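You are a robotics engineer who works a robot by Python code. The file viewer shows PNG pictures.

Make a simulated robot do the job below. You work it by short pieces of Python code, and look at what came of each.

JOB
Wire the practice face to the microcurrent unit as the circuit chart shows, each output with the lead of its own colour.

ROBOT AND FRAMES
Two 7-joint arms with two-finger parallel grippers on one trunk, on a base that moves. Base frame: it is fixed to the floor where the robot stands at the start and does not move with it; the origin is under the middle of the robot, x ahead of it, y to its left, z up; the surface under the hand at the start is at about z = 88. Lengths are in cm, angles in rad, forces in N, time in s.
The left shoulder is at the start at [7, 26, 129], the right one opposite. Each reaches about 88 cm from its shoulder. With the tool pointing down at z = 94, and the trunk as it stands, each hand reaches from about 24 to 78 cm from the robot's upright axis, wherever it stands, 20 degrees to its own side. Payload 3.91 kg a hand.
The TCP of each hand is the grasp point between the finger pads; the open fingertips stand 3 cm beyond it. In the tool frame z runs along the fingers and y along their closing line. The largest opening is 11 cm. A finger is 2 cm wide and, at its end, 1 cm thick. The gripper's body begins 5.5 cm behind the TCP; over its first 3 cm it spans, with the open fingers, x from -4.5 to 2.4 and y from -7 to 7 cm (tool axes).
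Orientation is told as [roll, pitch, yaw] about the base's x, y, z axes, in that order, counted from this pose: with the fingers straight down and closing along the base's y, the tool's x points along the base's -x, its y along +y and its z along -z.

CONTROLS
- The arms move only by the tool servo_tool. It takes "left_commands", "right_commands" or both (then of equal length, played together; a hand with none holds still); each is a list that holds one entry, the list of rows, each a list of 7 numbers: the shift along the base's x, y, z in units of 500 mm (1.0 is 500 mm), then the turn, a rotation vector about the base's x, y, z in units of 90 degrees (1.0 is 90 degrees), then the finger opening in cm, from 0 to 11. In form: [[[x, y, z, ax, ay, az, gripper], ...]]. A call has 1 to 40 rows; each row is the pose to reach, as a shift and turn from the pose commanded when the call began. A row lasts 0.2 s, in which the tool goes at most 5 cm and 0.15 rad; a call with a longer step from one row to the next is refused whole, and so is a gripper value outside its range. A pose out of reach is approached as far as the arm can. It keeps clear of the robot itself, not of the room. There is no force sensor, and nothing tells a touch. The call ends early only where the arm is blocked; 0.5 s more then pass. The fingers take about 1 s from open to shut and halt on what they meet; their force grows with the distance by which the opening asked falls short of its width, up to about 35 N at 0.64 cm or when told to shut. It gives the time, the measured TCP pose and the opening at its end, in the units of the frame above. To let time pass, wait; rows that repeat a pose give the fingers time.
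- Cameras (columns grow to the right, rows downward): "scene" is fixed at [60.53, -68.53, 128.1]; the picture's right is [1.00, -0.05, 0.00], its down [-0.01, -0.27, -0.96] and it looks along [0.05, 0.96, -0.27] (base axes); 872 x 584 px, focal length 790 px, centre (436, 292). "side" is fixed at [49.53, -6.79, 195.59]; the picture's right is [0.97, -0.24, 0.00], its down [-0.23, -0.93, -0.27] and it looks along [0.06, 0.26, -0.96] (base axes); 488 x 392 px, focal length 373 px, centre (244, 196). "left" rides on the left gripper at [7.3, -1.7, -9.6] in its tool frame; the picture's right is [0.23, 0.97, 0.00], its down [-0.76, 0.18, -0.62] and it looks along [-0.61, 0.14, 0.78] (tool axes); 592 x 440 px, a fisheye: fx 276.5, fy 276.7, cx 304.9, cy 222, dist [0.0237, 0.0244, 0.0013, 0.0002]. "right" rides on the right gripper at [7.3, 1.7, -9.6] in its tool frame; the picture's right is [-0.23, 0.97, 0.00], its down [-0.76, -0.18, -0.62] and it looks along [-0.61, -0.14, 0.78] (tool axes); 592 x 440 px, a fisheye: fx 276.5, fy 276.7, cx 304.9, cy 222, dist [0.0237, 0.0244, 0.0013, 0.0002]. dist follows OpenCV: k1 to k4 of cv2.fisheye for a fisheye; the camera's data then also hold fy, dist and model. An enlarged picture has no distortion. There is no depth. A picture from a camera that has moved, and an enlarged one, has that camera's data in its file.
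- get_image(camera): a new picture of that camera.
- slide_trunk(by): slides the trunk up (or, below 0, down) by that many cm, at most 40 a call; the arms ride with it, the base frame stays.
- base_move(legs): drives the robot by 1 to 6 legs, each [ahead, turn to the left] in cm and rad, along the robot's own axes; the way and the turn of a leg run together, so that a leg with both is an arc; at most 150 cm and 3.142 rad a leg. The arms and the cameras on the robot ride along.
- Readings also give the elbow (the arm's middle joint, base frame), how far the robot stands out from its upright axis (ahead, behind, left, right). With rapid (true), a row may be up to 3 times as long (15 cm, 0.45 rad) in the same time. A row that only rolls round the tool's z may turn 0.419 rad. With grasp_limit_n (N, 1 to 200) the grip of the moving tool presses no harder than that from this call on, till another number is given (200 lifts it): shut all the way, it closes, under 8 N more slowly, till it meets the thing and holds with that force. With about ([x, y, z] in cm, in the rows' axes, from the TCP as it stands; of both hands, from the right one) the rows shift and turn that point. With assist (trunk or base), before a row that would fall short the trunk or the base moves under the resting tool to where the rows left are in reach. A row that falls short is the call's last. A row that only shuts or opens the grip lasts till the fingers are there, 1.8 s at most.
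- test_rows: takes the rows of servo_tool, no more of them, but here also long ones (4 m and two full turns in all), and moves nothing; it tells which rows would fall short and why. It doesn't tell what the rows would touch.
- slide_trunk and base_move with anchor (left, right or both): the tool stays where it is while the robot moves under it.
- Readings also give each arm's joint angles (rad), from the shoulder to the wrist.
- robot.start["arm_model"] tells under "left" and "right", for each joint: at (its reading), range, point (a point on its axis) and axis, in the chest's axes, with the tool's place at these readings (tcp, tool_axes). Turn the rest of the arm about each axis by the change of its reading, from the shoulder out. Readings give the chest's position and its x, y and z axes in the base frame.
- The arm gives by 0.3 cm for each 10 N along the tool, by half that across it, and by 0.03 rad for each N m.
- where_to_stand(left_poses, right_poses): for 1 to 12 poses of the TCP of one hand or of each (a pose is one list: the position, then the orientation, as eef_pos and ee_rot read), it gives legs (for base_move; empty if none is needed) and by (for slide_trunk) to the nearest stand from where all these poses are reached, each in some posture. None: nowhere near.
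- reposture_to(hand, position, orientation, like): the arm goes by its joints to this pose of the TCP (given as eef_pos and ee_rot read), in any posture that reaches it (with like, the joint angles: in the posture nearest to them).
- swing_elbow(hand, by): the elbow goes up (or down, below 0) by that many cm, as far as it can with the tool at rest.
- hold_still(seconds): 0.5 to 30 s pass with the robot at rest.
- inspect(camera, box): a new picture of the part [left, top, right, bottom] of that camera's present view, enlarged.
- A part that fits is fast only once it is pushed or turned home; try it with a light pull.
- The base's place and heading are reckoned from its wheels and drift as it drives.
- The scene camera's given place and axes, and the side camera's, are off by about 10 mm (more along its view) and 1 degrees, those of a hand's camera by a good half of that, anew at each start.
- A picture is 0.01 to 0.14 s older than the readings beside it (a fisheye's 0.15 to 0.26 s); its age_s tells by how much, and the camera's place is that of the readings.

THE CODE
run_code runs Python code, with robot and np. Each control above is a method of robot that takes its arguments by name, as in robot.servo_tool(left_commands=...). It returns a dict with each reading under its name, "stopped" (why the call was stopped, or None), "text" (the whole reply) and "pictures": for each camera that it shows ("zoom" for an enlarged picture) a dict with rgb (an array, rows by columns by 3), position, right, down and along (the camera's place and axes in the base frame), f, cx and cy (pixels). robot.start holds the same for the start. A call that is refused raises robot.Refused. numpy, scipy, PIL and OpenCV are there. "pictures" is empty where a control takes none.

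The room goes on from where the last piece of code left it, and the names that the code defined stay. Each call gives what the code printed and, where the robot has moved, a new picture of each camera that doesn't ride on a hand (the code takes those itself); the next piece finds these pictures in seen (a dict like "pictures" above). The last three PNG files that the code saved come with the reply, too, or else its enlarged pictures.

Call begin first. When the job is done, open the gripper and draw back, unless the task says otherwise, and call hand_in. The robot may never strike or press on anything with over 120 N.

Request:
begin()

```text
The code runs in /workdir/runs/start0.
time_s: 0.0
left_eef_pos: [35.81, 44.47, 126.14]
left_ee_rot: [0.001, 0.0, 0.0]
left_gripper_width: 10.99
left_joint angles: [-0.072, 2.351, 0.264, 2.161, -1.173, 0.703, 2.447]
left_elbow: [11.9, 52.42, 156.01]
right_eef_pos: [44.93, 8.24, 120.08]
right_ee_rot: [0.001, 0.0, 0.0]
right_gripper_width: 10.98
right_joint angles: [2.159, -0.204, -1.759, 1.473, -1.309, 0.602, -3.009]
right_elbow: [37.54, -15.29, 148.69]
trunk travel left (down, up): [-80.0, 14.0]
robot x, y, heading: [0.31, -0.07, 0.001]
stands out: [49.6, 28.4, 60.7, 32.7]
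chest position: [-0.05, 0.05, 128.92]
chest axes: [[1.0, 0.0, -0.0001], [0.0, 1.0, -0.0003], [0.0001, 0.0003, 1.0]]
at 0 s; pictures: scene, side
```

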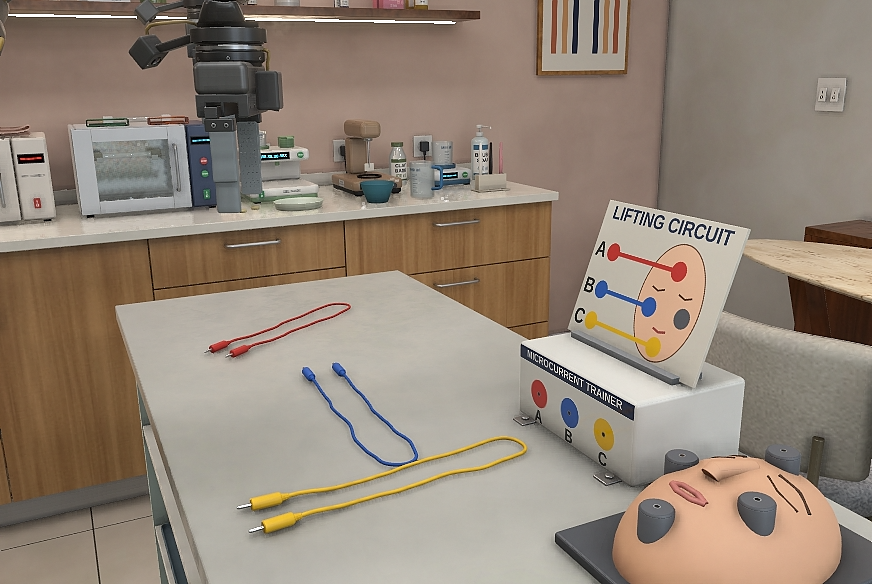

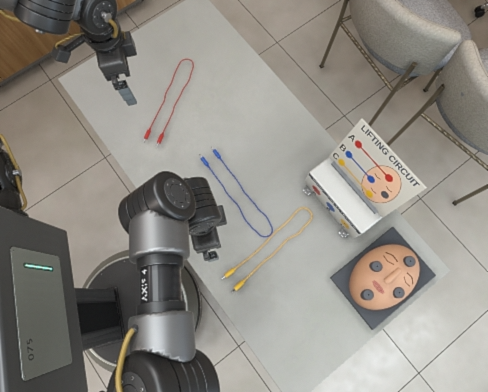

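```python
from PIL import Image
print(robot.start.keys())
print(robot.start['arm_model'])
def save(p,name):
    Image.fromarray(p['rgb']).save(name)
r=robot.inspect(camera='scene',box=[500,180,780,490]); save(r['pictures']['zoom'],'a.png')
print({k:v for k,v in r['pictures']['zoom'].items() if k!='rgb'})
r=robot.inspect(camera='scene',box=[560,400,872,584]); save(r['pictures']['zoom'],'b.png')
r=robot.inspect(camera='side',box=[290,110,460,340]); save(r['pictures']['zoom'],'c.png')
```

```text
dict_keys(['stopped', 'text', 'time_s', 'left_eef_pos', 'left_ee_rot', 'left_gripper_width', 'left_joint angles', 'left_elbow', 'right_eef_pos', 'right_ee_rot', 'right_gripper_width', 'right_joint angles', 'right_elbow', 'trunk travel left (down, up)', 'robot x, y, heading', 'stands out', 'chest position', 'chest axes', 'pictures', 'arm_model'])
{'left': {'at': [-0.07191, 2.35166, 0.26302, 2.16072, -1.17304, 0.70407, 2.44625], 'range': [[-1.15192, 2.96706], [-0.40143, 2.56563], [-2.56563, 2.56563], [0.03491, 2.51327], [-1.46608, 1.46608], [-2.00713, 2.00713], [-3.00197, 3.00197]], 'point': [[6.98, 18.75, 0.01], [6.98, 25.98, 0.01], [7.55, 34.04, 7.99], [11.92, 52.29, 26.95], [31.91, 41.1, 22.1], [35.77, 44.32, 16.2], [35.77, 44.32, 10.7]], 'axis': [[0.0, -1.0, -0.0003], [0.9974, 0.0, -0.0717], [-0.0504, -0.7101, -0.7023], [0.2101, 0.6799, -0.7026], [-0.585, -0.4883, -0.6475], [-0.6407, 0.7678, 0.0], [-0.0002, -0.0001, 1.0]], 'slides': [False, False, False, False, False, False, False], 'tcp': [35.77, 44.32, -2.8], 'tool_axes': [[-1.0, -0.0001, -0.0002], [-0.0001, 1.0, 0.0001], [0.0002, 0.0001, -1.0]]}, 'right': {'at': [2.15897, -0.2042, -1.75947, 1.47393, -1.30952, 0.60231, -3.00912], 'range': [[-1.15192, 2.96706], [-0.40143, 2.56563], [-2.56563, 2.56563], [0.03491, 2.51327], [-1.46608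, 1.46608], [-2.00713, 2.00713], [-3.00197, 3.00197]], 'point': [[6.98, -18.81, 0.0], [6.98, -26.05, 0.0], [16.23, -23.75, 6.17], [37.62, -15.39, 19.74], [40.55, 7.62, 16.56], [44.91, 8.2, 10.18], [44.91, 8.2, 4.68]], 'axis': [[0.0, -1.0, -0.0003], [0.5549, 0.0002, -0.8319], [0.8146, 0.2027, 0.5435], [-0.5767, 0.1835, 0.7961], [0.8167, 0.1087, 0.5667], [-0.1322, 0.9912, 0.0004], [0.0001, 0.0004, -1.0]], 'slides': [False, False, False, False, False, False, False], 'tcp': [44.91, 8.21, -8.82], 'tool_axes': [[-1.0, -0.0001, -0.0001], [-0.0001, 1.0, 0.0004], [0.0001, 0.0004, -1.0]]}}
{'position': array([ 60.53, -68.53, 128.1 ]), 'right': array([ 0.9986, -0.0533,  0.    ]), 'down': array([-0.0146, -0.2733, -0.9618]), 'along': array([ 0.0512,  0.9604, -0.2737]), 'f': 1488.2, 'cx': 51.7, 'cy': 211.0, 'age_s': 0.111}
at 0 s; pictures: a.png, b.png, c.png
```

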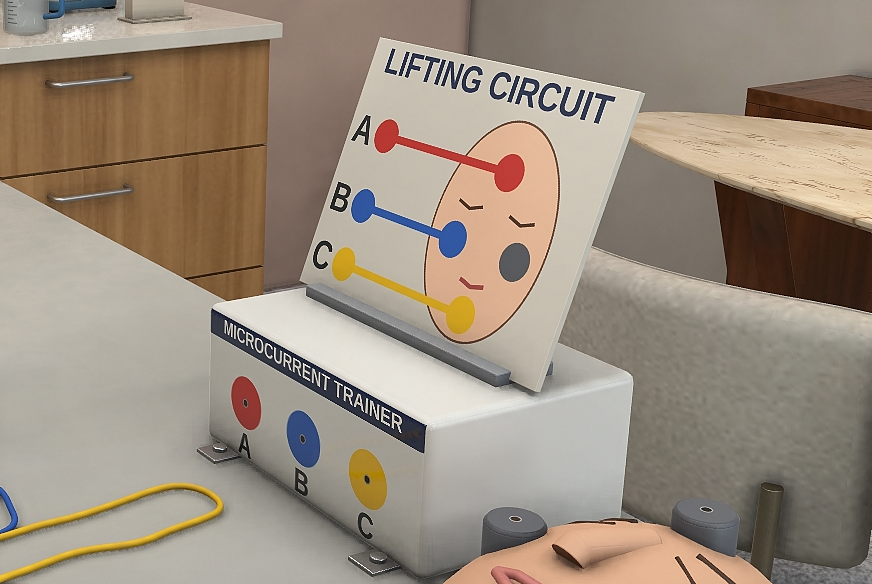

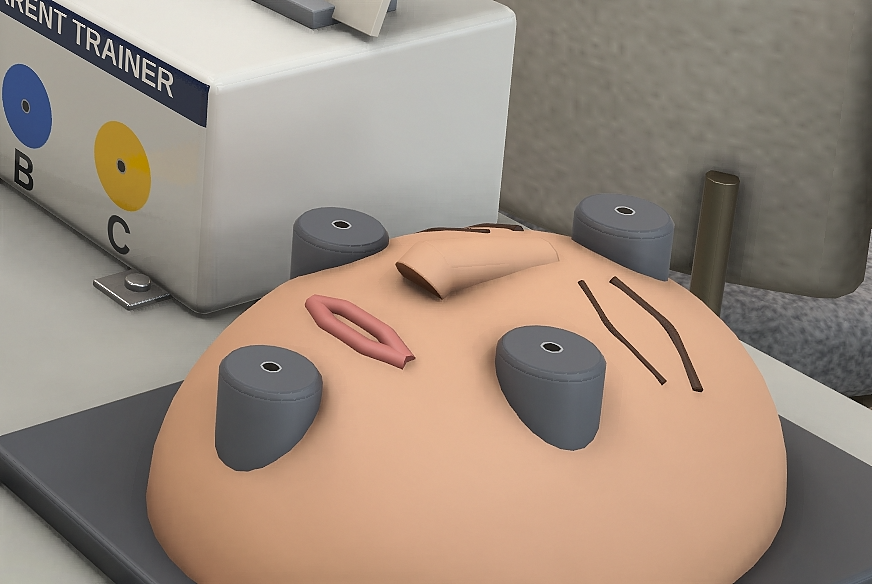

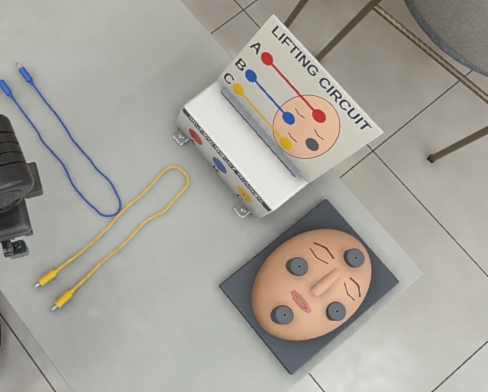

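```python
r=robot.inspect(camera='scene',box=[215,470,335,550]); save(r['pictures']['zoom'],'a.png')
r=robot.get_image(camera='right'); save(r['pictures']['right'],'b.png')
print(r['text']);print({k:v for k,v in r['pictures']['right'].items() if k!='rgb'})
r=robot.get_image(camera='left'); save(r['pictures']['left'],'c.png')
print({k:v for k,v in r['pictures']['left'].items() if k!='rgb'})
for c in ['scene','side']: print({k:v for k,v in robot.start['pictures'][c].items() if k!='rgb'})
```

```text
taken
{'position': array([ 37.83,   9.97, 129.59]), 'right': array([ 2.284e-01,  9.736e-01, -1.000e-04]), 'down': array([ 0.7615, -0.1786,  0.6231]), 'along': array([ 0.6066, -0.1423, -0.7822]), 'f': 276.5, 'cx': 304.9, 'cy': 222.0, 'fy': 276.7, 'dist': array([0.0237, 0.0244, 0.0013, 0.0002]), 'model': 'fisheye', 'age_s': 0.207}
{'position': array([ 28.45,  42.75, 135.79]), 'right': array([-2.268e-01,  9.739e-01, -3.000e-04]), 'down': array([0.7606, 0.1773, 0.6246]), 'along': array([ 0.6083,  0.1414, -0.781 ]), 'f': 276.5, 'cx': 304.9, 'cy': 222.0, 'fy': 276.7, 'dist': array([0.0237, 0.0244, 0.0013, 0.0002]), 'model': 'fisheye', 'age_s': 0.194}
{'position': array([ 60.53, -68.53, 128.1 ]), 'right': array([ 0.9986, -0.0533,  0.    ]), 'down': array([-0.0146, -0.2733, -0.9618]), 'along': array([ 0.0512,  0.9604, -0.2737]), 'f': 790.0, 'cx': 436.0, 'cy': 292.0, 'age_s': 0.111}
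{'position': array([ 49.53,  -6.79, 195.59]), 'right': array([ 0.9706, -0.2409,  0.    ]), 'down': array([-0.232 , -0.9348, -0.269 ]), 'along': array([ 0.0648,  0.2611, -0.9631]), 'f': 372.8, 'cx': 244.0, 'cy': 196.0, 'age_s': 0.095}
at 0 s; pictures: a.png, b.png, c.png
```

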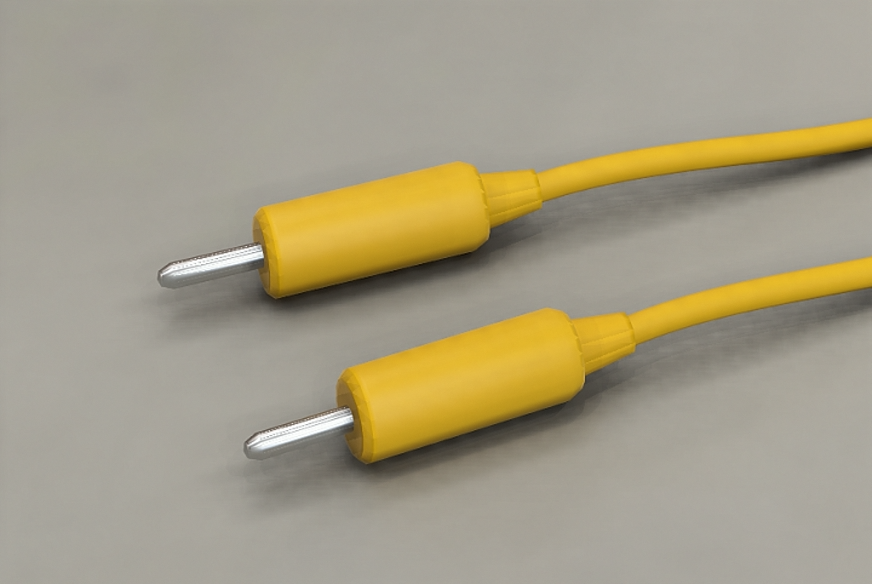

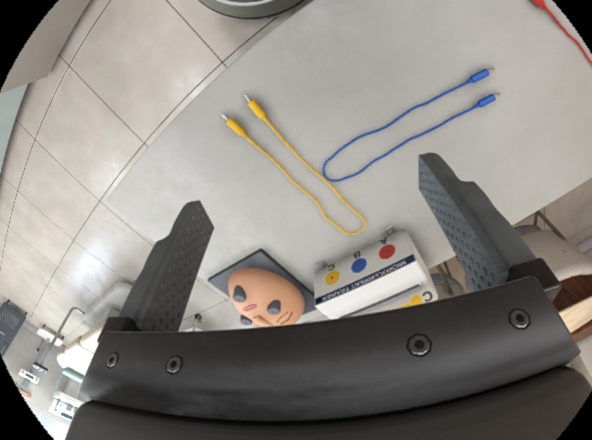

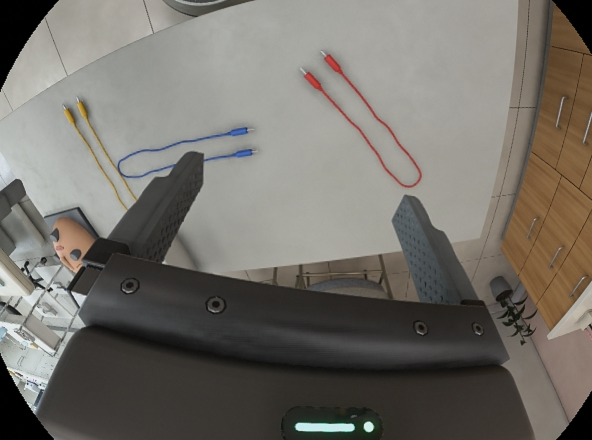

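```python
import cv2, time, pickle
from scipy.spatial.transform import Rotation as Rot
from scipy.optimize import least_squares
np.set_printoptions(precision=3,suppress=True,linewidth=150)
def unit(v): v=np.array(v,float); return v/np.linalg.norm(v)
def camR(p): return np.array([p['right'],p['down'],p['along']],float).T
def ray_c(p,u,v):
    x=(u-p['cx'])/p['f']; y=(v-p['cy'])/p.get('fy',p['f'])
    if p.get('model')=='fisheye':
        td=np.hypot(x,y); k=p['dist']; t=td
        for i in range(20):
            t=t-(t*(1+k[0]*t**2+k[1]*t**4+k[2]*t**6+k[3]*t**8)-td)/(1+3*k[0]*t**2+5*k[1]*t**4+7*k[2]*t**6+9*k[3]*t**8)
        return np.array([np.sin(t)*x/td,np.sin(t)*y/td,np.cos(t)])
    return unit([x,y,1])
def ray(p,u,v): return np.array(p['position'],float), unit(camR(p)@ray_c(p,u,v))
def proj(p,X):
    c=camR(p).T@(np.array(X,float)-p['position'])
    if p.get('model')=='fisheye':
        r=np.hypot(c[0],c[1]); t=np.arctan2(r,c[2]); k=p['dist']; td=t*(1+k[0]*t**2+k[1]*t**4+k[2]*t**6+k[3]*t**8)
        return np.array([p['cx']+p['f']*td*c[0]/r,p['cy']+p['fy']*td*c[1]/r])
    return np.array([p['cx']+p['f']*c[0]/c[2],p['cy']+p.get('fy',p['f'])*c[1]/c[2]])
def tri(rays):
    A=np.zeros((3,3));b=np.zeros(3)
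    for o,d in rays:
        M=np.eye(3)-np.outer(d,d);A+=M;b+=M@o
    X=np.linalg.solve(A,b)
    return X,np.array([np.linalg.norm(np.cross(X-o,d)) for o,d in rays])
def onz(r,z): o,d=r; return o+d*(z-o[2])/d[2]
SC=robot.start['pictures']['scene'];SD=robot.start['pictures']['side']
PR=robot.get_image(camera='right')['pictures']['right'];PL=robot.get_image(camera='left')['pictures']['left']
def sdz(u,v): # side zoom c.png -> side px
    s=230/392; return 375+(u-244)*s,225+(v-196)*s
pts={'A':[(SC,539,394),(SD,*sdz(195,137)),(PR,387,252)],
'B':[(SC,570,413),(SD,*sdz(220,164)),(PR,359,265)],
'C':[(SC,604,434),(SD,*sdz(244,193)),(PR,333,277)],
'chin':[(SC,657,504),(SD,*sdz(282,315))],
'cheekB':[(SC,682,453),(SD,*sdz(298,266))],
'cheekX':[(SC,757,497),(SD,*sdz(337,311))],
'fore':[(SC,783,448),(SD,*sdz(355,257))],
'y1':[(SC,266,501),(SD,229,272),(PR,256,109),(PL,84,109)],
'y2':[(SC,279,522),(SD,240,285),(PR,236,128),(PL,70,117)],
'b1':[(SC,308,373),(SD,204,161),(PR,480,75),(PL,239,132)],
'b2':[(SC,338,369),(SD,217,153),(PR,486,100),(PL,244,153)],
'r1':[(SC,218,346),(SD,148,133),(PL,332,63)],
'r2':[(SC,238,351),(SD,161,137),(PL,312,79)],
'tcorner1':[(SC,116,306),(SD,58,79)],
}
for k,v in pts.items(): print(k,*tri([ray(*a) for a in v]))
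for uv in [(58,79),(265,392),(450,268),(210,3)]: print(onz(ray(SD,*uv),88))
```

```text
A [80.881 16.839 91.246] [3.615 4.91  1.544]
B [83.348 11.059 91.368] [3.637 4.913 1.548]
C [85.599  5.276 91.587] [3.565 4.8   1.532]
chin [ 84.302 -14.477  96.217] [3.649 3.649]
cheekB [88.595 -8.095 97.329] [3.751 3.751]
cheekX [ 91.909 -15.481  97.294] [3.745 3.745]
fore [97.22  -8.606 97.894] [3.703 3.703]
y1 [47.293  0.804 87.724] [0.448 0.905 0.719 0.175]
y2 [49.301 -3.339 87.942] [0.333 0.803 0.564 0.206]
b1 [47.787 35.688 87.642] [0.806 0.665 0.608 0.867]
b2 [52.055 37.173 87.555] [0.725 0.761 0.505 0.892]
r1 [32.517 49.137 86.757] [0.502 1.027 0.817]
r2 [36.133 46.62  86.834] [0.505 1.122 0.909]
tcorner1 [ 6.403 78.806 84.303] [0.777 0.777]
[ 7.085 75.82  88.   ]
[ 49.286 -30.552  88.   ]
[108.497 -12.361  88.   ]
[62.118 93.38  88.   ]
at 0 s; pictures: none, as the robot has not moved
```

```python
SZ=r0=robot.inspect(camera='side',box=[290,110,460,340])['pictures']['zoom']
pts={'A':[(SC,539,394),(SZ,195,137),(PR,387,252)],
'B':[(SC,570,413),(SZ,220,164),(PR,359,265)],
'C':[(SC,604,434),(SZ,244,193),(PR,333,277)],
'chin':[(SC,657,504),(SZ,282,315)],
'cheekB':[(SC,682,453),(SZ,298,266)],
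'cheekX':[(SC,757,497),(SZ,337,311)],
'fore':[(SC,783,448),(SZ,355,257)],
'unit_tl':[(SC,521,343),(SZ,177,113)],
'unit_tr':[(SC,634,406),(SZ,262,207)],
'chart_tl':[(SC,611,200),(SZ,274,15)],
'chart_tr':[(SC,750,229),(SZ,383,131)],
'yloop':[(SC,526,447),(SZ,184,170),(PR,362,232)],
}
for k,v in pts.items(): print(k,*tri([ray(*a) for a in v]))
print(robot.start['text'])
```

```text
A [77.576 17.499 91.444] [0.632 0.586 0.787]
B [80.072 11.774 91.504] [0.608 0.672 0.74 ]
C [82.362  6.027 91.663] [0.57  0.676 0.707]
chin [ 81.223 -13.274  94.407] [0.001 0.001]
cheekB [85.603 -6.794 95.472] [0.104 0.104]
cheekX [ 88.928 -14.593  95.629] [0.227 0.227]
fore [94.316 -7.59  96.149] [0.176 0.176]
unit_tl [75.135 21.715 95.648] [0.591 0.591]
unit_tr [83.762  3.304 95.351] [0.465 0.465]
chart_tl [ 87.837  27.946 112.295] [0.343 0.343]
chart_tr [ 96.5     7.706 112.594] [0.332 0.332]
yloop [75.376 13.325 86.681] [0.56  0.654 0.802]
time_s: 0.0
left_eef_pos: [35.81, 44.47, 126.14]
left_ee_rot: [0.001, 0.0, 0.0]
left_gripper_width: 10.99
left_joint angles: [-0.072, 2.351, 0.264, 2.161, -1.173, 0.703, 2.447]
left_elbow: [11.9, 52.42, 156.01]
right_eef_pos: [44.93, 8.24, 120.08]
right_ee_rot: [0.001, 0.0, 0.0]
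right_gripper_width: 10.98
right_joint angles: [2.159, -0.204, -1.759, 1.473, -1.309, 0.602, -3.009]
right_elbow: [37.54, -15.29, 148.69]
trunk travel left (down, up): [-80.0, 14.0]
robot x, y, heading: [0.31, -0.07, 0.001]
stands out: [49.6, 28.4, 60.7, 32.7]
chest position: [-0.05, 0.05, 128.92]
chest axes: [[1.0, 0.0, -0.0001], [0.0, 1.0, -0.0003], [0.0001, 0.0003, 1.0]]
at 0 s; pictures: 010_zoom.png
```

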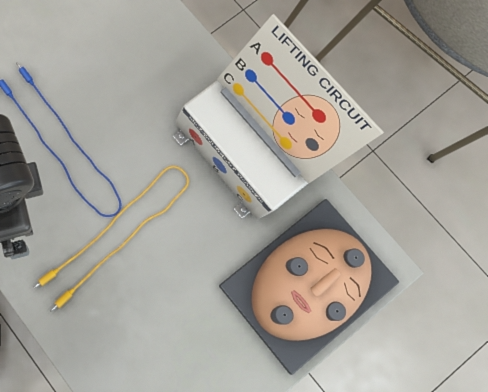

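```python
z=robot.inspect(camera='scene',box=[100,0,340,230])['pictures']['zoom']; 
im=z['rgb'].copy()
T=np.array(robot.start['right_eef_pos'])
for dx in range(-10,8,2):
    for dz in range(-4,20,2):
        q=proj(z,T+[dx,0,dz]); cv2.circle(im,tuple(int(round(a)) for a in q),2,(255,0,0) if (dx==0 or dz==0) else (255,255,0),-1)
Image.fromarray(im).save('a.png')
z=robot.inspect(camera='right',box=[380,120,540,260])['pictures']['zoom']; save(z,'b.png')
print({k:v for k,v in z.items() if k!='rgb'})
```

```text
{'position': array([ 37.83,   9.97, 129.59]), 'right': array([ 0.228,  0.974, -0.   ]), 'down': array([ 0.761, -0.179,  0.623]), 'along': array([ 0.607, -0.142, -0.782]), 'f': 684.4, 'cx': -191.3, 'cy': 405.0, 'age_s': 0.207}
at 0 s; pictures: a.png, b.png
```

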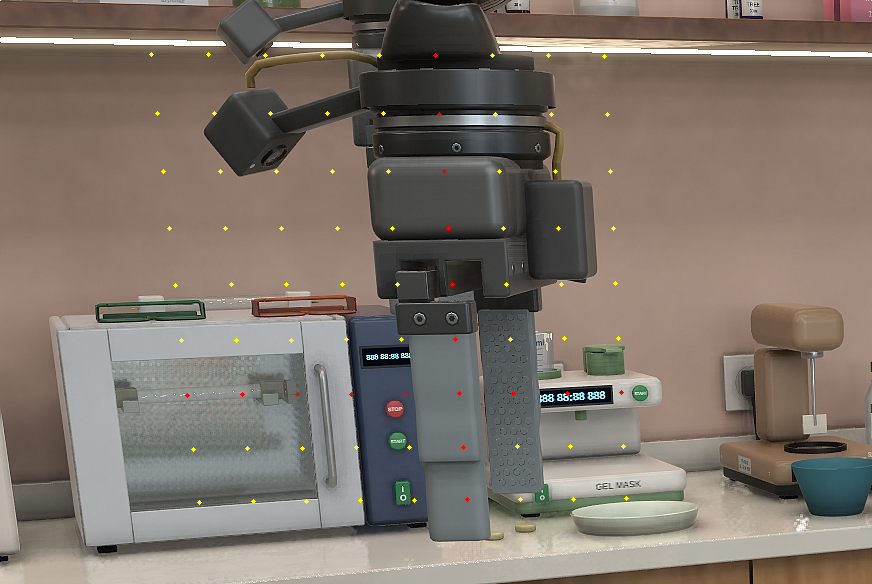

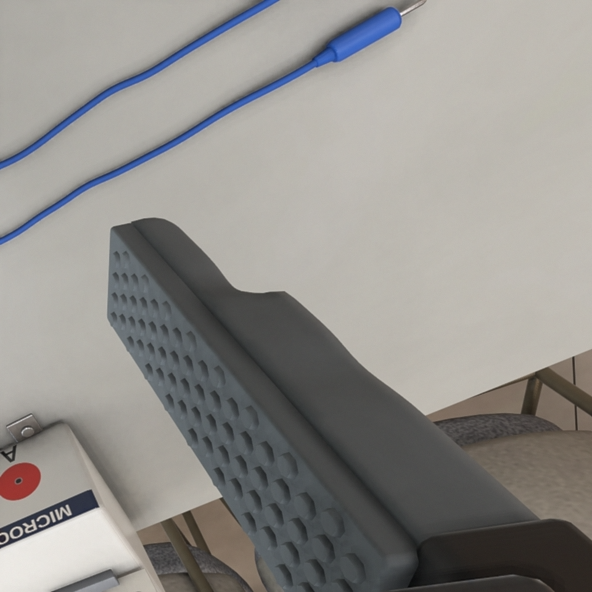

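```python
R0=np.diag([-1.,1,-1])
def rpy2R(e): return Rot.from_euler('xyz',e).as_matrix()@R0
def R2rpy(R): return Rot.from_matrix(R@R0).as_euler('xyz')
AM=robot.start['arm_model']
def fk(h,q,full=False):
    m=AM[h]; R=np.eye(3); t=np.zeros(3); pts=[];axs=[]
    for i in range(7):
        p=np.array(m['point'][i]);a=unit(m['axis'][i])
        pts.append(R@p+t);axs.append(R@a)
        Ri=Rot.from_rotvec(a*(q[i]-m['at'][i])).as_matrix()
        t=R@(p-Ri@p)+t; R=R@Ri
    P=R@np.array(m['tcp'])+t; Rt=R@np.array(m['tool_axes']).T
    return (P,Rt,np.array(pts),np.array(axs)) if full else (P,Rt)
def Rz(a): return Rot.from_rotvec([0,0,a]).as_matrix()
def ik(h,P,R,chest,n=12,q0=None,seed=0):
    # chest=(x,y,z,heading); returns list of (margin,q)
    C=Rz(chest[3]); Pc=C.T@(np.array(P)-chest[:3]); Rc=C.T@R
    rg=np.array(AM[h]['range']); mid=rg.mean(1); half=(rg[:,1]-rg[:,0])/2
    rs=np.random.RandomState(seed); out=[]
    for k in range(n):
        q=np.array(q0,float) if (q0 is not None and k==0) else mid+half*rs.uniform(-.8,.8,7)
        for it in range(70):
            p,r,pts,axs=fk(h,q,True)
            e=np.r_[(Pc-p)/30,Rot.from_matrix(Rc@r.T).as_rotvec()]
            J=np.r_[np.cross(axs,p-pts).T/30,axs.T]
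            Ji=J.T@np.linalg.inv(J@J.T+1e-4*np.eye(6)+0.05*(e@e)*np.eye(6))
            s=(q-mid)/half
            dq=Ji@e+(np.eye(7)-Ji@J)@(-0.4*s**5*(it<55))
            dq*=min(1,0.5/np.abs(dq).max())
            q=np.clip(q+dq,rg[:,0],rg[:,1])
        if np.linalg.norm(e)<3e-3:
            out.append((np.min(half-np.abs(q-mid)),q,C@pts[3]+chest[:3]))
    out.sort(key=lambda a:-a[0]); return out
def toolR(a,up,th):
    # a: plug axis (towards tip); up: direction normal to a on which hand stands; th tilt towards tip. camera (+x) on tip side
    a=unit(a); up=unit(up-a*(a@up))
    zt=-np.cos(th)*up+np.sin(th)*a; xt=np.cos(th)*a+np.sin(th)*up
    return np.array([xt,np.cross(zt,xt),zt]).T
Z=np.array([0,0,1.]); D=np.deg2rad
def az(d): return np.array([np.cos(D(d)),np.sin(D(d)),0])
for k,(a,b) in {'y':((232,507),(285,497)),}.items(): pass
print(onz(ray(PR,245,95),87.7)-onz(ray(PR,262,119),87.7), onz(ray(PR,493,69),87.7)-onz(ray(PR,471,79),87.7), onz(ray(PL,322,51),87.7)-onz(ray(PL,339,71),87.7))
t0=time.time()
poses={'A':([75,16.5,91.5],toolR(az(22),Z,D(30))),'C':([80,5,91.5],toolR(az(22),Z,D(30))),
'y':([47,1,88],toolR(az(215),Z,D(30))),'b':([50,36,88],toolR(az(115),Z,D(30))),'r':([34,48,88],toolR(az(230),Z,D(30)))}
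for d in [30,70,110,150]: poses['fore%d'%d]=([94,-7.5,99],toolR(-Z,-az(d),D(45)))
for hd in [22,52]:
    for k,(P,R) in poses.items():
        o=ik('right',P,R,np.array([0,0,125,D(hd)]),n=5)
        print(hd,k,len(o),(round(o[0][0],2),o[0][1],o[0][2]) if o else None)
print(time.time()-t0)
```

```text
[-4.411 -1.381  0.   ] [-1.412  4.224  0.   ] [-2.561 -3.572  0.   ]
22 A 5 (np.float64(0.45), array([ 1.204,  0.121, -1.002,  0.785, -1.013, -0.817, -1.425]), array([ 50.315,  -9.891, 112.966]))
22 C 5 (np.float64(0.47), array([ 1.327,  0.378, -1.385,  0.903, -0.993, -0.448, -1.251]), array([ 53.196, -18.62 , 116.798]))
22 y 0 None
22 b 3 (np.float64(0.14), array([ 1.414, -0.265, -1.947,  0.681, -0.774,  0.438, -2.052]), array([ 44.075,   3.396, 118.277]))
22 r 0 None
22 fore30 2 (np.float64(0.45), array([ 1.148,  0.274,  0.227,  0.485, -0.423, -0.897, -0.081]), array([ 52.119, -18.792, 112.887]))
22 fore70 0 None
22 fore110 0 None
22 fore150 0 None
52 A 4 (np.float64(0.36), array([ 1.352,  1.009, -1.575,  1.599, -1.111, -0.58 , -0.565]), array([ 62.456, -11.714, 120.029]))
52 C 5 (np.float64(0.46), array([ 1.064,  1.271, -1.245,  1.601, -1.011, -0.511, -0.887]), array([ 60.463, -22.234, 119.061]))
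52 y 1 (np.float64(0.14), array([ 1.472,  1.022, -1.969,  2.056, -1.305,  0.239,  2.859]), array([ 62.614, -12.18 , 121.61 ]))
52 b 5 (np.float64(0.59), array([ 1.277,  0.642, -1.566,  1.56 , -0.88 , -0.102, -1.861]), array([ 59.678,   1.333, 115.696]))
52 r 0 None
52 fore30 3 (np.float64(0.87), array([ 0.984,  1.476, -1.175,  1.232, -0.595, -0.083,  1.672]), array([ 58.011, -28.818, 122.423]))
52 fore70 2 (np.float64(0.46), array([ 1.435,  1.232, -1.782,  0.499, -0.738,  0.877,  0.921]), array([ 61.526, -19.9  , 122.261]))
52 fore110 0 None
52 fore150 0 None
2.48956561088562
at 0 s; pictures: none, as the robot has not moved
```

```python
def tcp_for(pc,R,off=(0,0,2.0)): return np.array(pc)-R@np.array(off)
def best(h,pc,R,hd,zs=(115,128,140),xy=(0,0),n=4):
    b=None
    for zc in zs:
        o=ik(h,tcp_for(pc,R),R,np.array([xy[0],xy[1],zc,D(hd)]),n=n)
        if o and (b is None or o[0][0]>b[0]): b=(o[0][0],zc,o[0][1])
    return b
poses={'A':([76,16.9,91.5],toolR(az(22),Z,D(45))),'C':([81,5.4,91.5],toolR(az(22),Z,D(45))),
'y':([48,-1,88],toolR(az(197),Z,D(45))),'b':([50,36,88],toolR(az(108),Z,D(45))),'r':([34,48,88],toolR(az(234),Z,D(45)))}
for d in [0,30,60,90]: poses['fore%d'%d]=([94,-7.5,98],toolR(-Z,-az(d),D(45)))
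t0=time.time()
for h in ['right','left']:
  for hd in ([22,45,70] if h=='right' else [-20,0,22,45]):
    s=''
    for k,(P,R) in poses.items():
        if h=='left' and k[0]=='f' : continue
        b=best(h,P,R,hd,n=3)
        s+=' %s:%s'%(k,'-' if b is None else '%.2f@%d'%b[:2])
    print(h,hd,s)
print(time.time()-t0)
```

```text
right 22  A:0.67@128 C:0.83@128 y:0.12@115 b:0.45@115 r:- fore0:0.67@115 fore30:0.57@115 fore60:- fore90:-
right 45  A:1.12@140 C:1.12@140 y:0.18@140 b:0.87@128 r:- fore0:0.99@140 fore30:0.90@140 fore60:0.62@128 fore90:-
right 70  A:0.83@140 C:0.92@140 y:0.35@140 b:0.86@140 r:0.02@115 fore0:0.90@140 fore30:0.56@128 fore60:0.63@115 fore90:-
left -20  A:0.83@140 C:0.69@140 y:0.15@140 b:0.13@140 r:0.39@128
left 0  A:0.61@128 C:0.25@115 y:0.16@115 b:0.00@128 r:0.20@140
left 22  A:- C:- y:- b:0.14@140 r:-
left 45  A:- C:- y:- b:- r:-
13.665433168411255
at 0 s; pictures: none, as the robot has not moved
```

```python
ST=dict(robot.start)
def upd(r):
    for k,v in r.items():
        if k not in('pictures',): ST[k]=v
    if r.get('stopped'): print('STOPPED:',r['stopped'])
    return r
def pose(h='right'): return np.array(ST[h+'_eef_pos'],float),rpy2R(ST[h+'_ee_rot'])
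def chest(): 
    a=ST['chest axes'][0]; return np.r_[ST['chest position'],np.arctan2(a[1],a[0])]
r=upd(robot.slide_trunk(by=6))
r=upd(robot.base_move(legs=[[0,0.95]])); print(r['text'])
```

```text
time_s: 4.3
left_eef_pos: [-14.95, 55.0, 132.22]
left_ee_rot: [0.0, -0.001, 0.948]
left_gripper_width: 10.99
left_joint angles: [-0.07, 2.353, 0.262, 2.159, -1.173, 0.707, 2.445]
left_elbow: [-35.66, 40.08, 161.81]
right_eef_pos: [19.51, 41.36, 126.16]
right_ee_rot: [0.0, 0.001, 0.948]
right_gripper_width: 10.98
right_joint angles: [2.161, -0.206, -1.761, 1.471, -1.309, 0.604, -3.009]
right_elbow: [34.47, 21.53, 154.53]
trunk travel left (down, up): [-86.0, 8.0]
robot x, y, heading: [-0.1, -0.18, 0.949]
stands out: [49.7, 28.4, 60.5, 32.8]
chest position: [0.1, 0.05, 134.9]
chest axes: [[0.5837, 0.812, -0.0004], [-0.812, 0.5837, 0.0004], [0.0006, 0.0001, 1.0]]
at 4 s; pictures: scene, side
```

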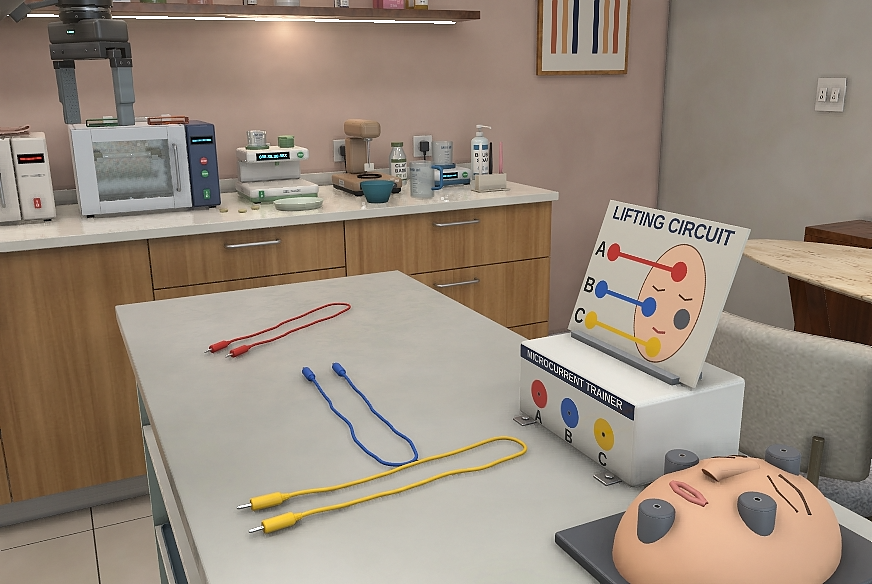

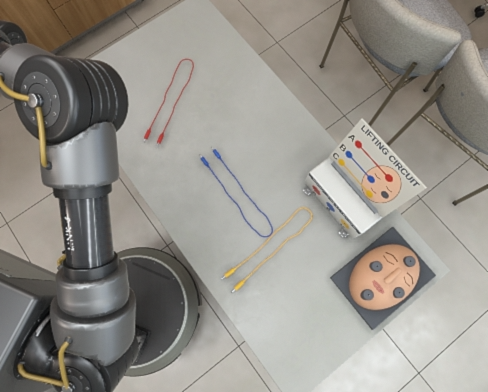

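```python
GR={'right':11.0,'left':11.0}
def mkrows(P0,R0_,way,g,step=2.5,astep=0.1):
    rows=[];Pa,Ra=P0,R0_
    for Pb,Rb in way:
        Pb=np.array(Pb,float); rv=Rot.from_matrix(Rb@Ra.T).as_rotvec()
        n=int(max(1,np.ceil(np.linalg.norm(Pb-Pa)/step),np.ceil(np.linalg.norm(rv)/astep)))
        for i in range(1,n+1):
            rows.append((Pa+(Pb-Pa)*i/n,Rot.from_rotvec(rv*i/n).as_matrix()@Ra))
        Pa,Ra=Pb,Rb
    return rows
def enc(rows,P0,R0_,g): return [[*map(float,(P-P0)/50),*map(float,Rot.from_matrix(R@R0_.T).as_rotvec()/(np.pi/2)),float(g)] for P,R in rows]
def path(way,h='right',g=None,step=2.5,astep=0.1,test=False,**kw):
    if g is not None and not test: GR[h]=g
    P0,Ra=pose(h); rows=mkrows(P0,Ra,way,GR[h],step,astep)
    if test:
        rows=mkrows(P0,Ra,way,GR[h],max(step,4),max(astep,.14))
        return robot.test_rows(**{h+'_commands':[enc(rows,P0,Ra,GR[h])]})['text']
    while rows:
        P0,Ra=pose(h); ch=rows[:24]; rows=rows[24:]
        r=upd(robot.servo_tool(**{h+'_commands':[enc(ch,P0,Ra,GR[h])]},**kw))
        P,R=pose(h); e=np.linalg.norm(P-ch[-1][0]); ea=np.linalg.norm(Rot.from_matrix(R@ch[-1][1].T).as_rotvec())
        if r.get('stopped') or e>1.0 or ea>0.06:
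            print('SHORT',e,ea,r['text']); raise RuntimeError('short')
    return r
def goto(P,R=None,h='right',**kw):
    return path([(P,pose(h)[1] if R is None else R)],h,**kw)
def rel(d,h='right',n=1,g=None,rv=(0,0,0),**kw):
    if g is not None: GR[h]=g
    rows=[[*map(float,np.array(d)*i/n/50),*map(float,np.array(rv)*i/n/(np.pi/2)),float(GR[h])] for i in range(1,n+1)]
    return upd(robot.servo_tool(**{h+'_commands':[rows]},**kw))
def repost(P,R,h='right',like=None):
    kw={} if like is None else {'like':[float(a) for a in like]}
    return upd(robot.reposture_to(hand=h,position=[float(a) for a in P],orientation=[float(a) for a in R2rpy(R)],**kw))
def show(h='right'):
    print(h,np.array(ST[h+'_eef_pos']),np.array(ST[h+'_ee_rot']),'w',ST[h+'_gripper_width'],'q',np.array(ST[h+'_joint angles']),'el',ST[h+'_elbow'],'chest',ST['chest position'],'t',ST['time_s'])
def snap(cam='right',name=None,box=None):
    r=robot.get_image(camera=cam) if box is None else robot.inspect(camera=cam,box=[int(round(b)) for b in box])
    p=r['pictures'][cam if box is None else 'zoom']; p['cam']=cam
    if cam in('left','right'): p['P'],p['R']=pose(cam)
    if name: save(p,name)
    return p
RU=toolR(az(22),Z,D(45))
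P=np.array([55,12,120.])
o=ik('right',P,RU,chest(),n=8)
for a in o[:4]: print(a)
repost(P,RU,like=o[0][1]); show()
p=snap('right','a.png')
```

```text
Traceback (most recent call last):
  File "code9", line 47, in <module>
    repost(P,RU,like=o[0][1]); show()
                     ~^^^
IndexError: list index out of range
at 4 s; pictures: none, as the robot has not moved
```

```python
for P in [(62,14,108),(66,12,108),(60,20,108),(66,8,104),(70,10,104),(58,30,112)]:
    o=ik('right',np.array(P),RU,chest(),n=6)
    print(P,o[:1])
```

```text
(62, 14, 108) [(np.float64(0.17535790957316433), array([ 0.338,  0.957, -0.727,  2.338,  0.78 , -1.782, -2.479]), array([ 55.312, -18.743, 113.512]))]
(66, 12, 108) [(np.float64(0.09027955868920179), array([ 1.771,  1.059, -2.121,  2.257, -1.376, -0.931,  0.224]), array([ 63.18 , -11.155, 137.442]))]
(60, 20, 108) [(np.float64(0.1608814346903138), array([ 0.364,  0.705, -0.54 ,  2.254,  0.301, -1.846, -2.275]), array([ 51.906, -12.426, 107.933]))]
(66, 8, 104) [(np.float64(0.21312977653567877), array([ 1.589, -0.188,  2.053,  2.257,  0.996, -1.056,  0.248]), array([ 43.784,  23.694, 134.152]))]
(70, 10, 104) [(np.float64(0.35883880995570094), array([ 1.126,  1.277, -1.418,  2.098, -1.107, -1.   , -0.399]), array([ 61.462, -19.76 , 129.345]))]
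(58, 30, 112) [(np.float64(0.04337997203952493), array([ 0.556,  0.345, -0.374,  2.063, -0.242, -1.964, -2.076]), array([ 47.377,   1.09 , 105.844]))]
at 4 s; pictures: none, as the robot has not moved
```

```python
qn=[1.126,1.277,-1.418,2.098,-1.107,-1.,-0.399]
for P,R in [((58,32,112),toolR(az(50),Z,D(35))),((55,35,112),toolR(az(60),Z,D(30))),((60,25,110),toolR(az(45),Z,D(25)))]:
    o=ik('right',np.array(P),R,chest(),n=1,q0=qn); print(P,o[:1])
P,R=np.array((55,35,112)),toolR(az(60),Z,D(30))
o=ik('right',P,R,chest(),n=1,q0=qn)
repost(P,R,like=o[0][1]); show()
p=snap('right','a.png')
```

```text
(58, 32, 112) [(np.float64(0.2877090462748044), array([ 1.766,  0.721, -1.874,  1.96 , -1.178, -0.516, -0.313]), array([ 61.309,   1.581, 139.888]))]
(55, 35, 112) [(np.float64(0.3221129441467021), array([ 1.756,  0.655, -1.836,  1.88 , -1.144, -0.374, -0.491]), array([ 60.47 ,   3.978, 139.975]))]
(60, 25, 110) [(np.float64(0.24613689765548297), array([ 1.796,  0.846, -1.924,  1.998, -1.22 , -0.359, -0.295]), array([ 62.425,  -3.129, 139.937]))]
right [ 55.04  35.01 111.84] [-0.005  0.521 -2.1  ] w 10.98 q [ 1.731  0.663 -1.792  1.871 -1.168 -0.379 -0.503] el [60.31, 3.64, 139.2] chest [-0.03, -0.0, 134.86] t 7.5
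at 7 s; pictures: scene, side, a.png
```

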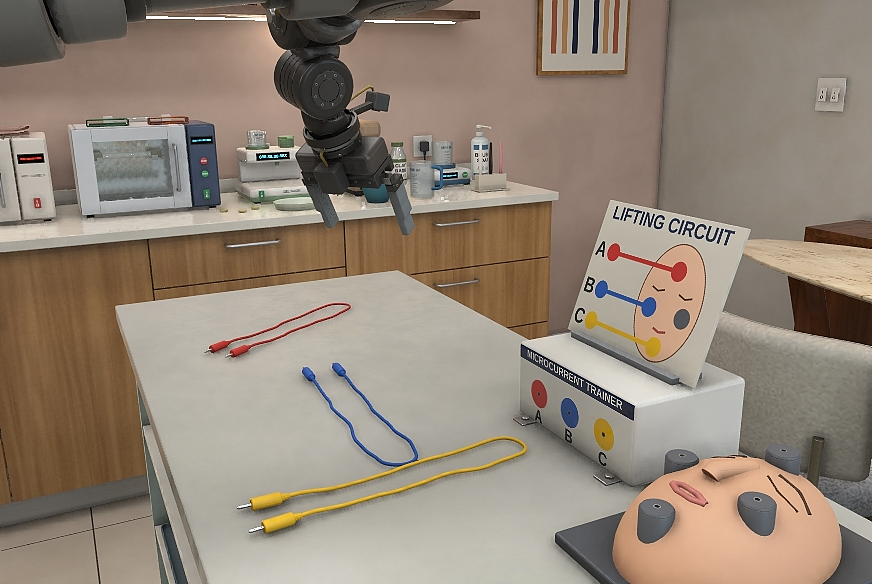

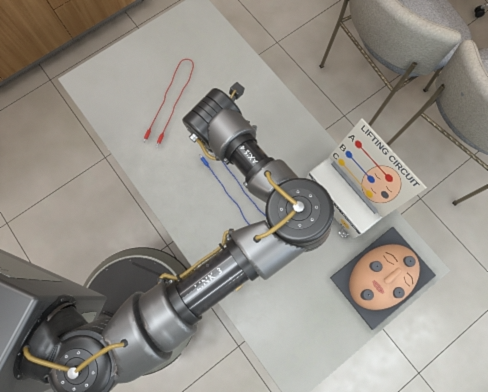

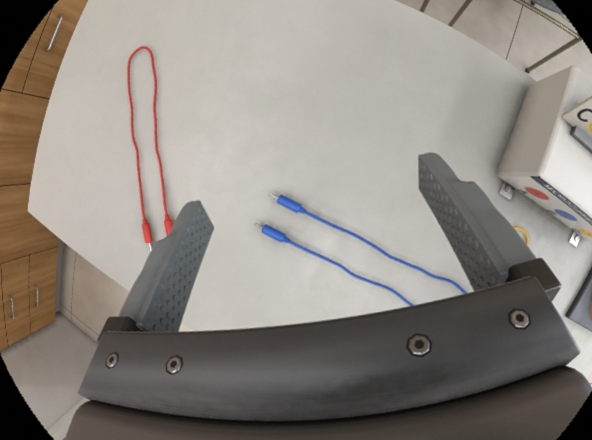

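```python
U=az(22.5);W=az(112.5)
def uw(X): X=np.array(X); return np.array([X@U,X@W,X[2]])
def xy(u,w,z): return U*u+W*w+Z*z
L={'A':[77.6,17.5,91.5],'B':[80.1,11.8,91.5],'C':[82.4,6.0,91.6],'chin':[81.2,-13.3,94.4],'cheekB':[85.6,-6.8,95.5],'cheekX':[88.9,-14.6,95.6],'fore':[94.3,-7.6,96.1]}
L={k:np.array(v) for k,v in L.items()}
def boxpts(x,y,z,s=1.0):
    g=[np.linspace(a,b,max(2,int(np.ceil((b-a)/s))+1)) for a,b in (x,y,z)]
    return np.array(np.meshgrid(*g)).reshape(3,-1).T
def handpts(g,h='right'):
    sy=1 if h=='right' else -1
    d={'fing':np.r_[boxpts((-1,1),(g/2,g/2+1),(0,3)),boxpts((-1,1),(-g/2-1,-g/2),(0,3)),boxpts((-1.2,1.2),(g/2,g/2+2),(-5.5,0)),boxpts((-1.2,1.2),(-g/2-2,-g/2),(-5.5,0))],
    'body':np.r_[boxpts((-2.4,2.4),(-7,7),(-10,-5.5)),boxpts((-4.6,-2),(-3,3),(-10,-5.5)),boxpts((-3.6,3.6),(-3.6,3.6),(-14,-10)),boxpts((-4.5,4.5),(-5,5),(-24,-14),1.5)],
    'cam':boxpts((6,9.8),(sy*1.9-1.8,sy*1.9+1.8),(-12.5,-9))}
    return d
TZ=87.0
OB={'unit':((77.8,91),(-30.5,-8.3),(80,95.8)),'chart1':((83,88),(-31,-7.5),(95,104)),'chart2':((86.5,93.5),(-31,-7.5),(102,113)),'face':((64,91),(-53,-33),(80,96.3))}
def clear(P,R,g=None,h='right'):
    out={}
    for k,pp in handpts(GR[h] if g is None else g,h).items():
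        X=pp@R.T+P; Q=np.c_[X@U,X@W,X[:,2]]; b=(X[:,2].min()-TZ,'table')
        for n,bx in OB.items():
            bx=np.array(bx); d=np.linalg.norm(np.maximum(0,np.maximum(bx[:,0]-Q,Q-bx[:,1])),axis=1).min()
            if d<b[0]: b=(d,n)
        out[k]=(round(float(b[0]),1),b[1])
    return out
def pathclear(way,h='right',g=None):
    P0,Ra=pose(h); m={}
    for P,R in mkrows(P0,Ra,way,0):
        for k,v in clear(P,R,g,h).items():
            if k not in m or v[0]<m[k][0]: m[k]=v
    return m
LAST={}
def zoomat(cam,X,half,name=None,corr=None):
    if cam in ('left','right'):
        P,R=pose(cam); b=NOM[cam]; p=dict(b['p']); p['position']=P+R@b['t']; M=R@b['R']; p['right'],p['down'],p['along']=M.T
    else: p=robot.start['pictures'][cam]
    if 'fix' in globals(): p=fix(dict(p,cam=cam))
    u,v=proj(p,X); Hh,Ww=robot.start['pictures'][cam]['rgb'].shape[:2] if cam in('scene','side') else (440,592)
    if not(3<u<Ww-3 and 3<v<Hh-3): return None
    hv=half*(Hh/Ww if cam in('scene','side') else 1)
    return snap(cam,name,[max(0,u-half),max(0,v-hv),min(Ww,u+half),min(Hh,v+hv)])
NOM={}
for h in ['right','left']:
    p=snap(h); P,R=pose(h); NOM[h]={'p':{k:v for k,v in p.items() if k!='rgb'},'t':R.T@(p['position']-P),'R':R.T@camR(p)}; print(NOM[h]['t'],NOM[h]['R'].T)
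def montage(ims,name,cols=4,size=None):
    if size: ims=[cv2.resize(i,size,interpolation=cv2.INTER_CUBIC) for i in ims]
    hh=max(i.shape[0] for i in ims);ww=max(i.shape[1] for i in ims);rows=(len(ims)+cols-1)//cols
    M=np.zeros((rows*hh,cols*ww,3),np.uint8)
    for n,i in enumerate(ims): M[n//cols*hh:n//cols*hh+i.shape[0],n%cols*ww:n%cols*ww+i.shape[1]]=i
    Image.fromarray(M).save(name)
V=[((68,18,104),toolR(az(15),Z,D(50))),((73,4,103),toolR(az(10),Z,D(55))),((78,-8,106),toolR(az(5),Z,D(45))),((84,-14,108),toolR(az(30),Z,D(25)))]
print(pathclear(V)); print(path(V,test=True))
```

```text
[ 7.222  1.87  -9.55 ] [[-0.227  0.974  0.   ]
 [-0.762 -0.177 -0.622]
 [-0.606 -0.141  0.783]]
[ 7.261 -1.688 -9.587] [[ 0.227  0.974  0.001]
 [-0.762  0.178 -0.623]
 [-0.606  0.141  0.783]]
{'fing': (4.6, 'face'), 'body': (8.6, 'face'), 'cam': (17.8, 'face')}
every row is in reach
at 7 s; pictures: scene, side
```

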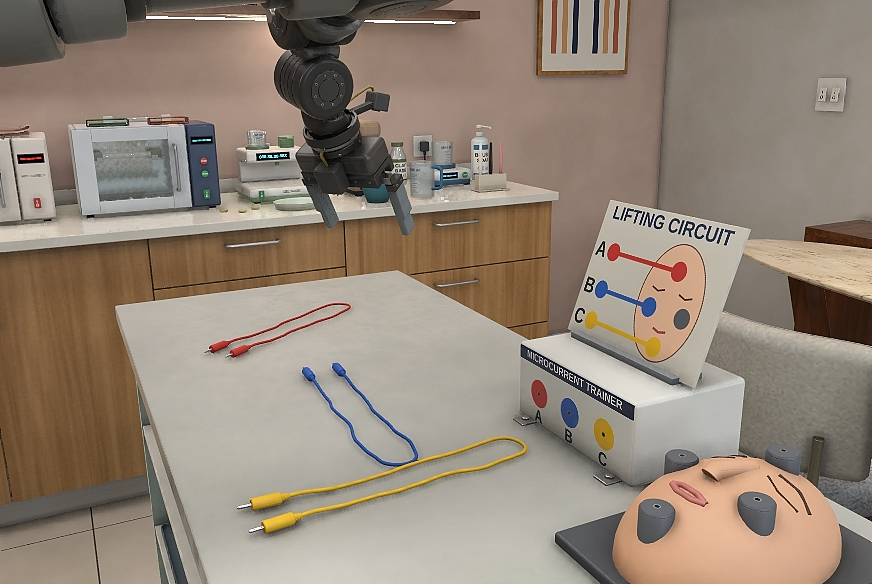

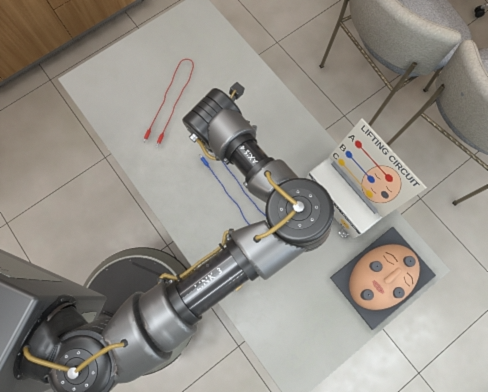

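```python
VIEWS=[]
def view(cam,keys,half):
    v={}
    for k in keys:
        p=zoomat(cam,L[k],half)
        if p is not None: v[k]=p
    VIEWS.append(v); return v
sv=view('scene',L,60); dv=view('side',L,35)
goto(*V[0]); show()
upd(robot.hold_still(seconds=0.5)); show()
p=snap('right','a.png'); print(p['R'].T@(p['position']-p['P']))
v=view('right',L,40)
montage([p['rgb'] for p in v.values()],'b.png',4,(296,296)); print(list(v))
montage([p['rgb'] for p in sv.values()],'c.png',4,(327,219))
```

```text
right [ 68.12  17.83 104.22] [ 0.005  0.876 -2.875] w 10.98 q [ 1.688  0.782 -2.213  1.995 -1.382 -0.972  0.468] el [61.98, -1.13, 135.68] chest [-0.0, -0.01, 134.39] t 9.9
right [ 68.08  17.87 104.2 ] [ 0.006  0.874 -2.874] w 10.98 q [ 1.688  0.782 -2.211  1.993 -1.382 -0.969  0.466] el [61.98, -1.13, 135.68] chest [-0.04, 0.02, 134.39] t 10.4
[ 7.227  1.622 -9.491]
['A', 'B', 'C', 'cheekB', 'fore']
at 10 s; pictures: scene, side, a.png, b.png, c.png
```

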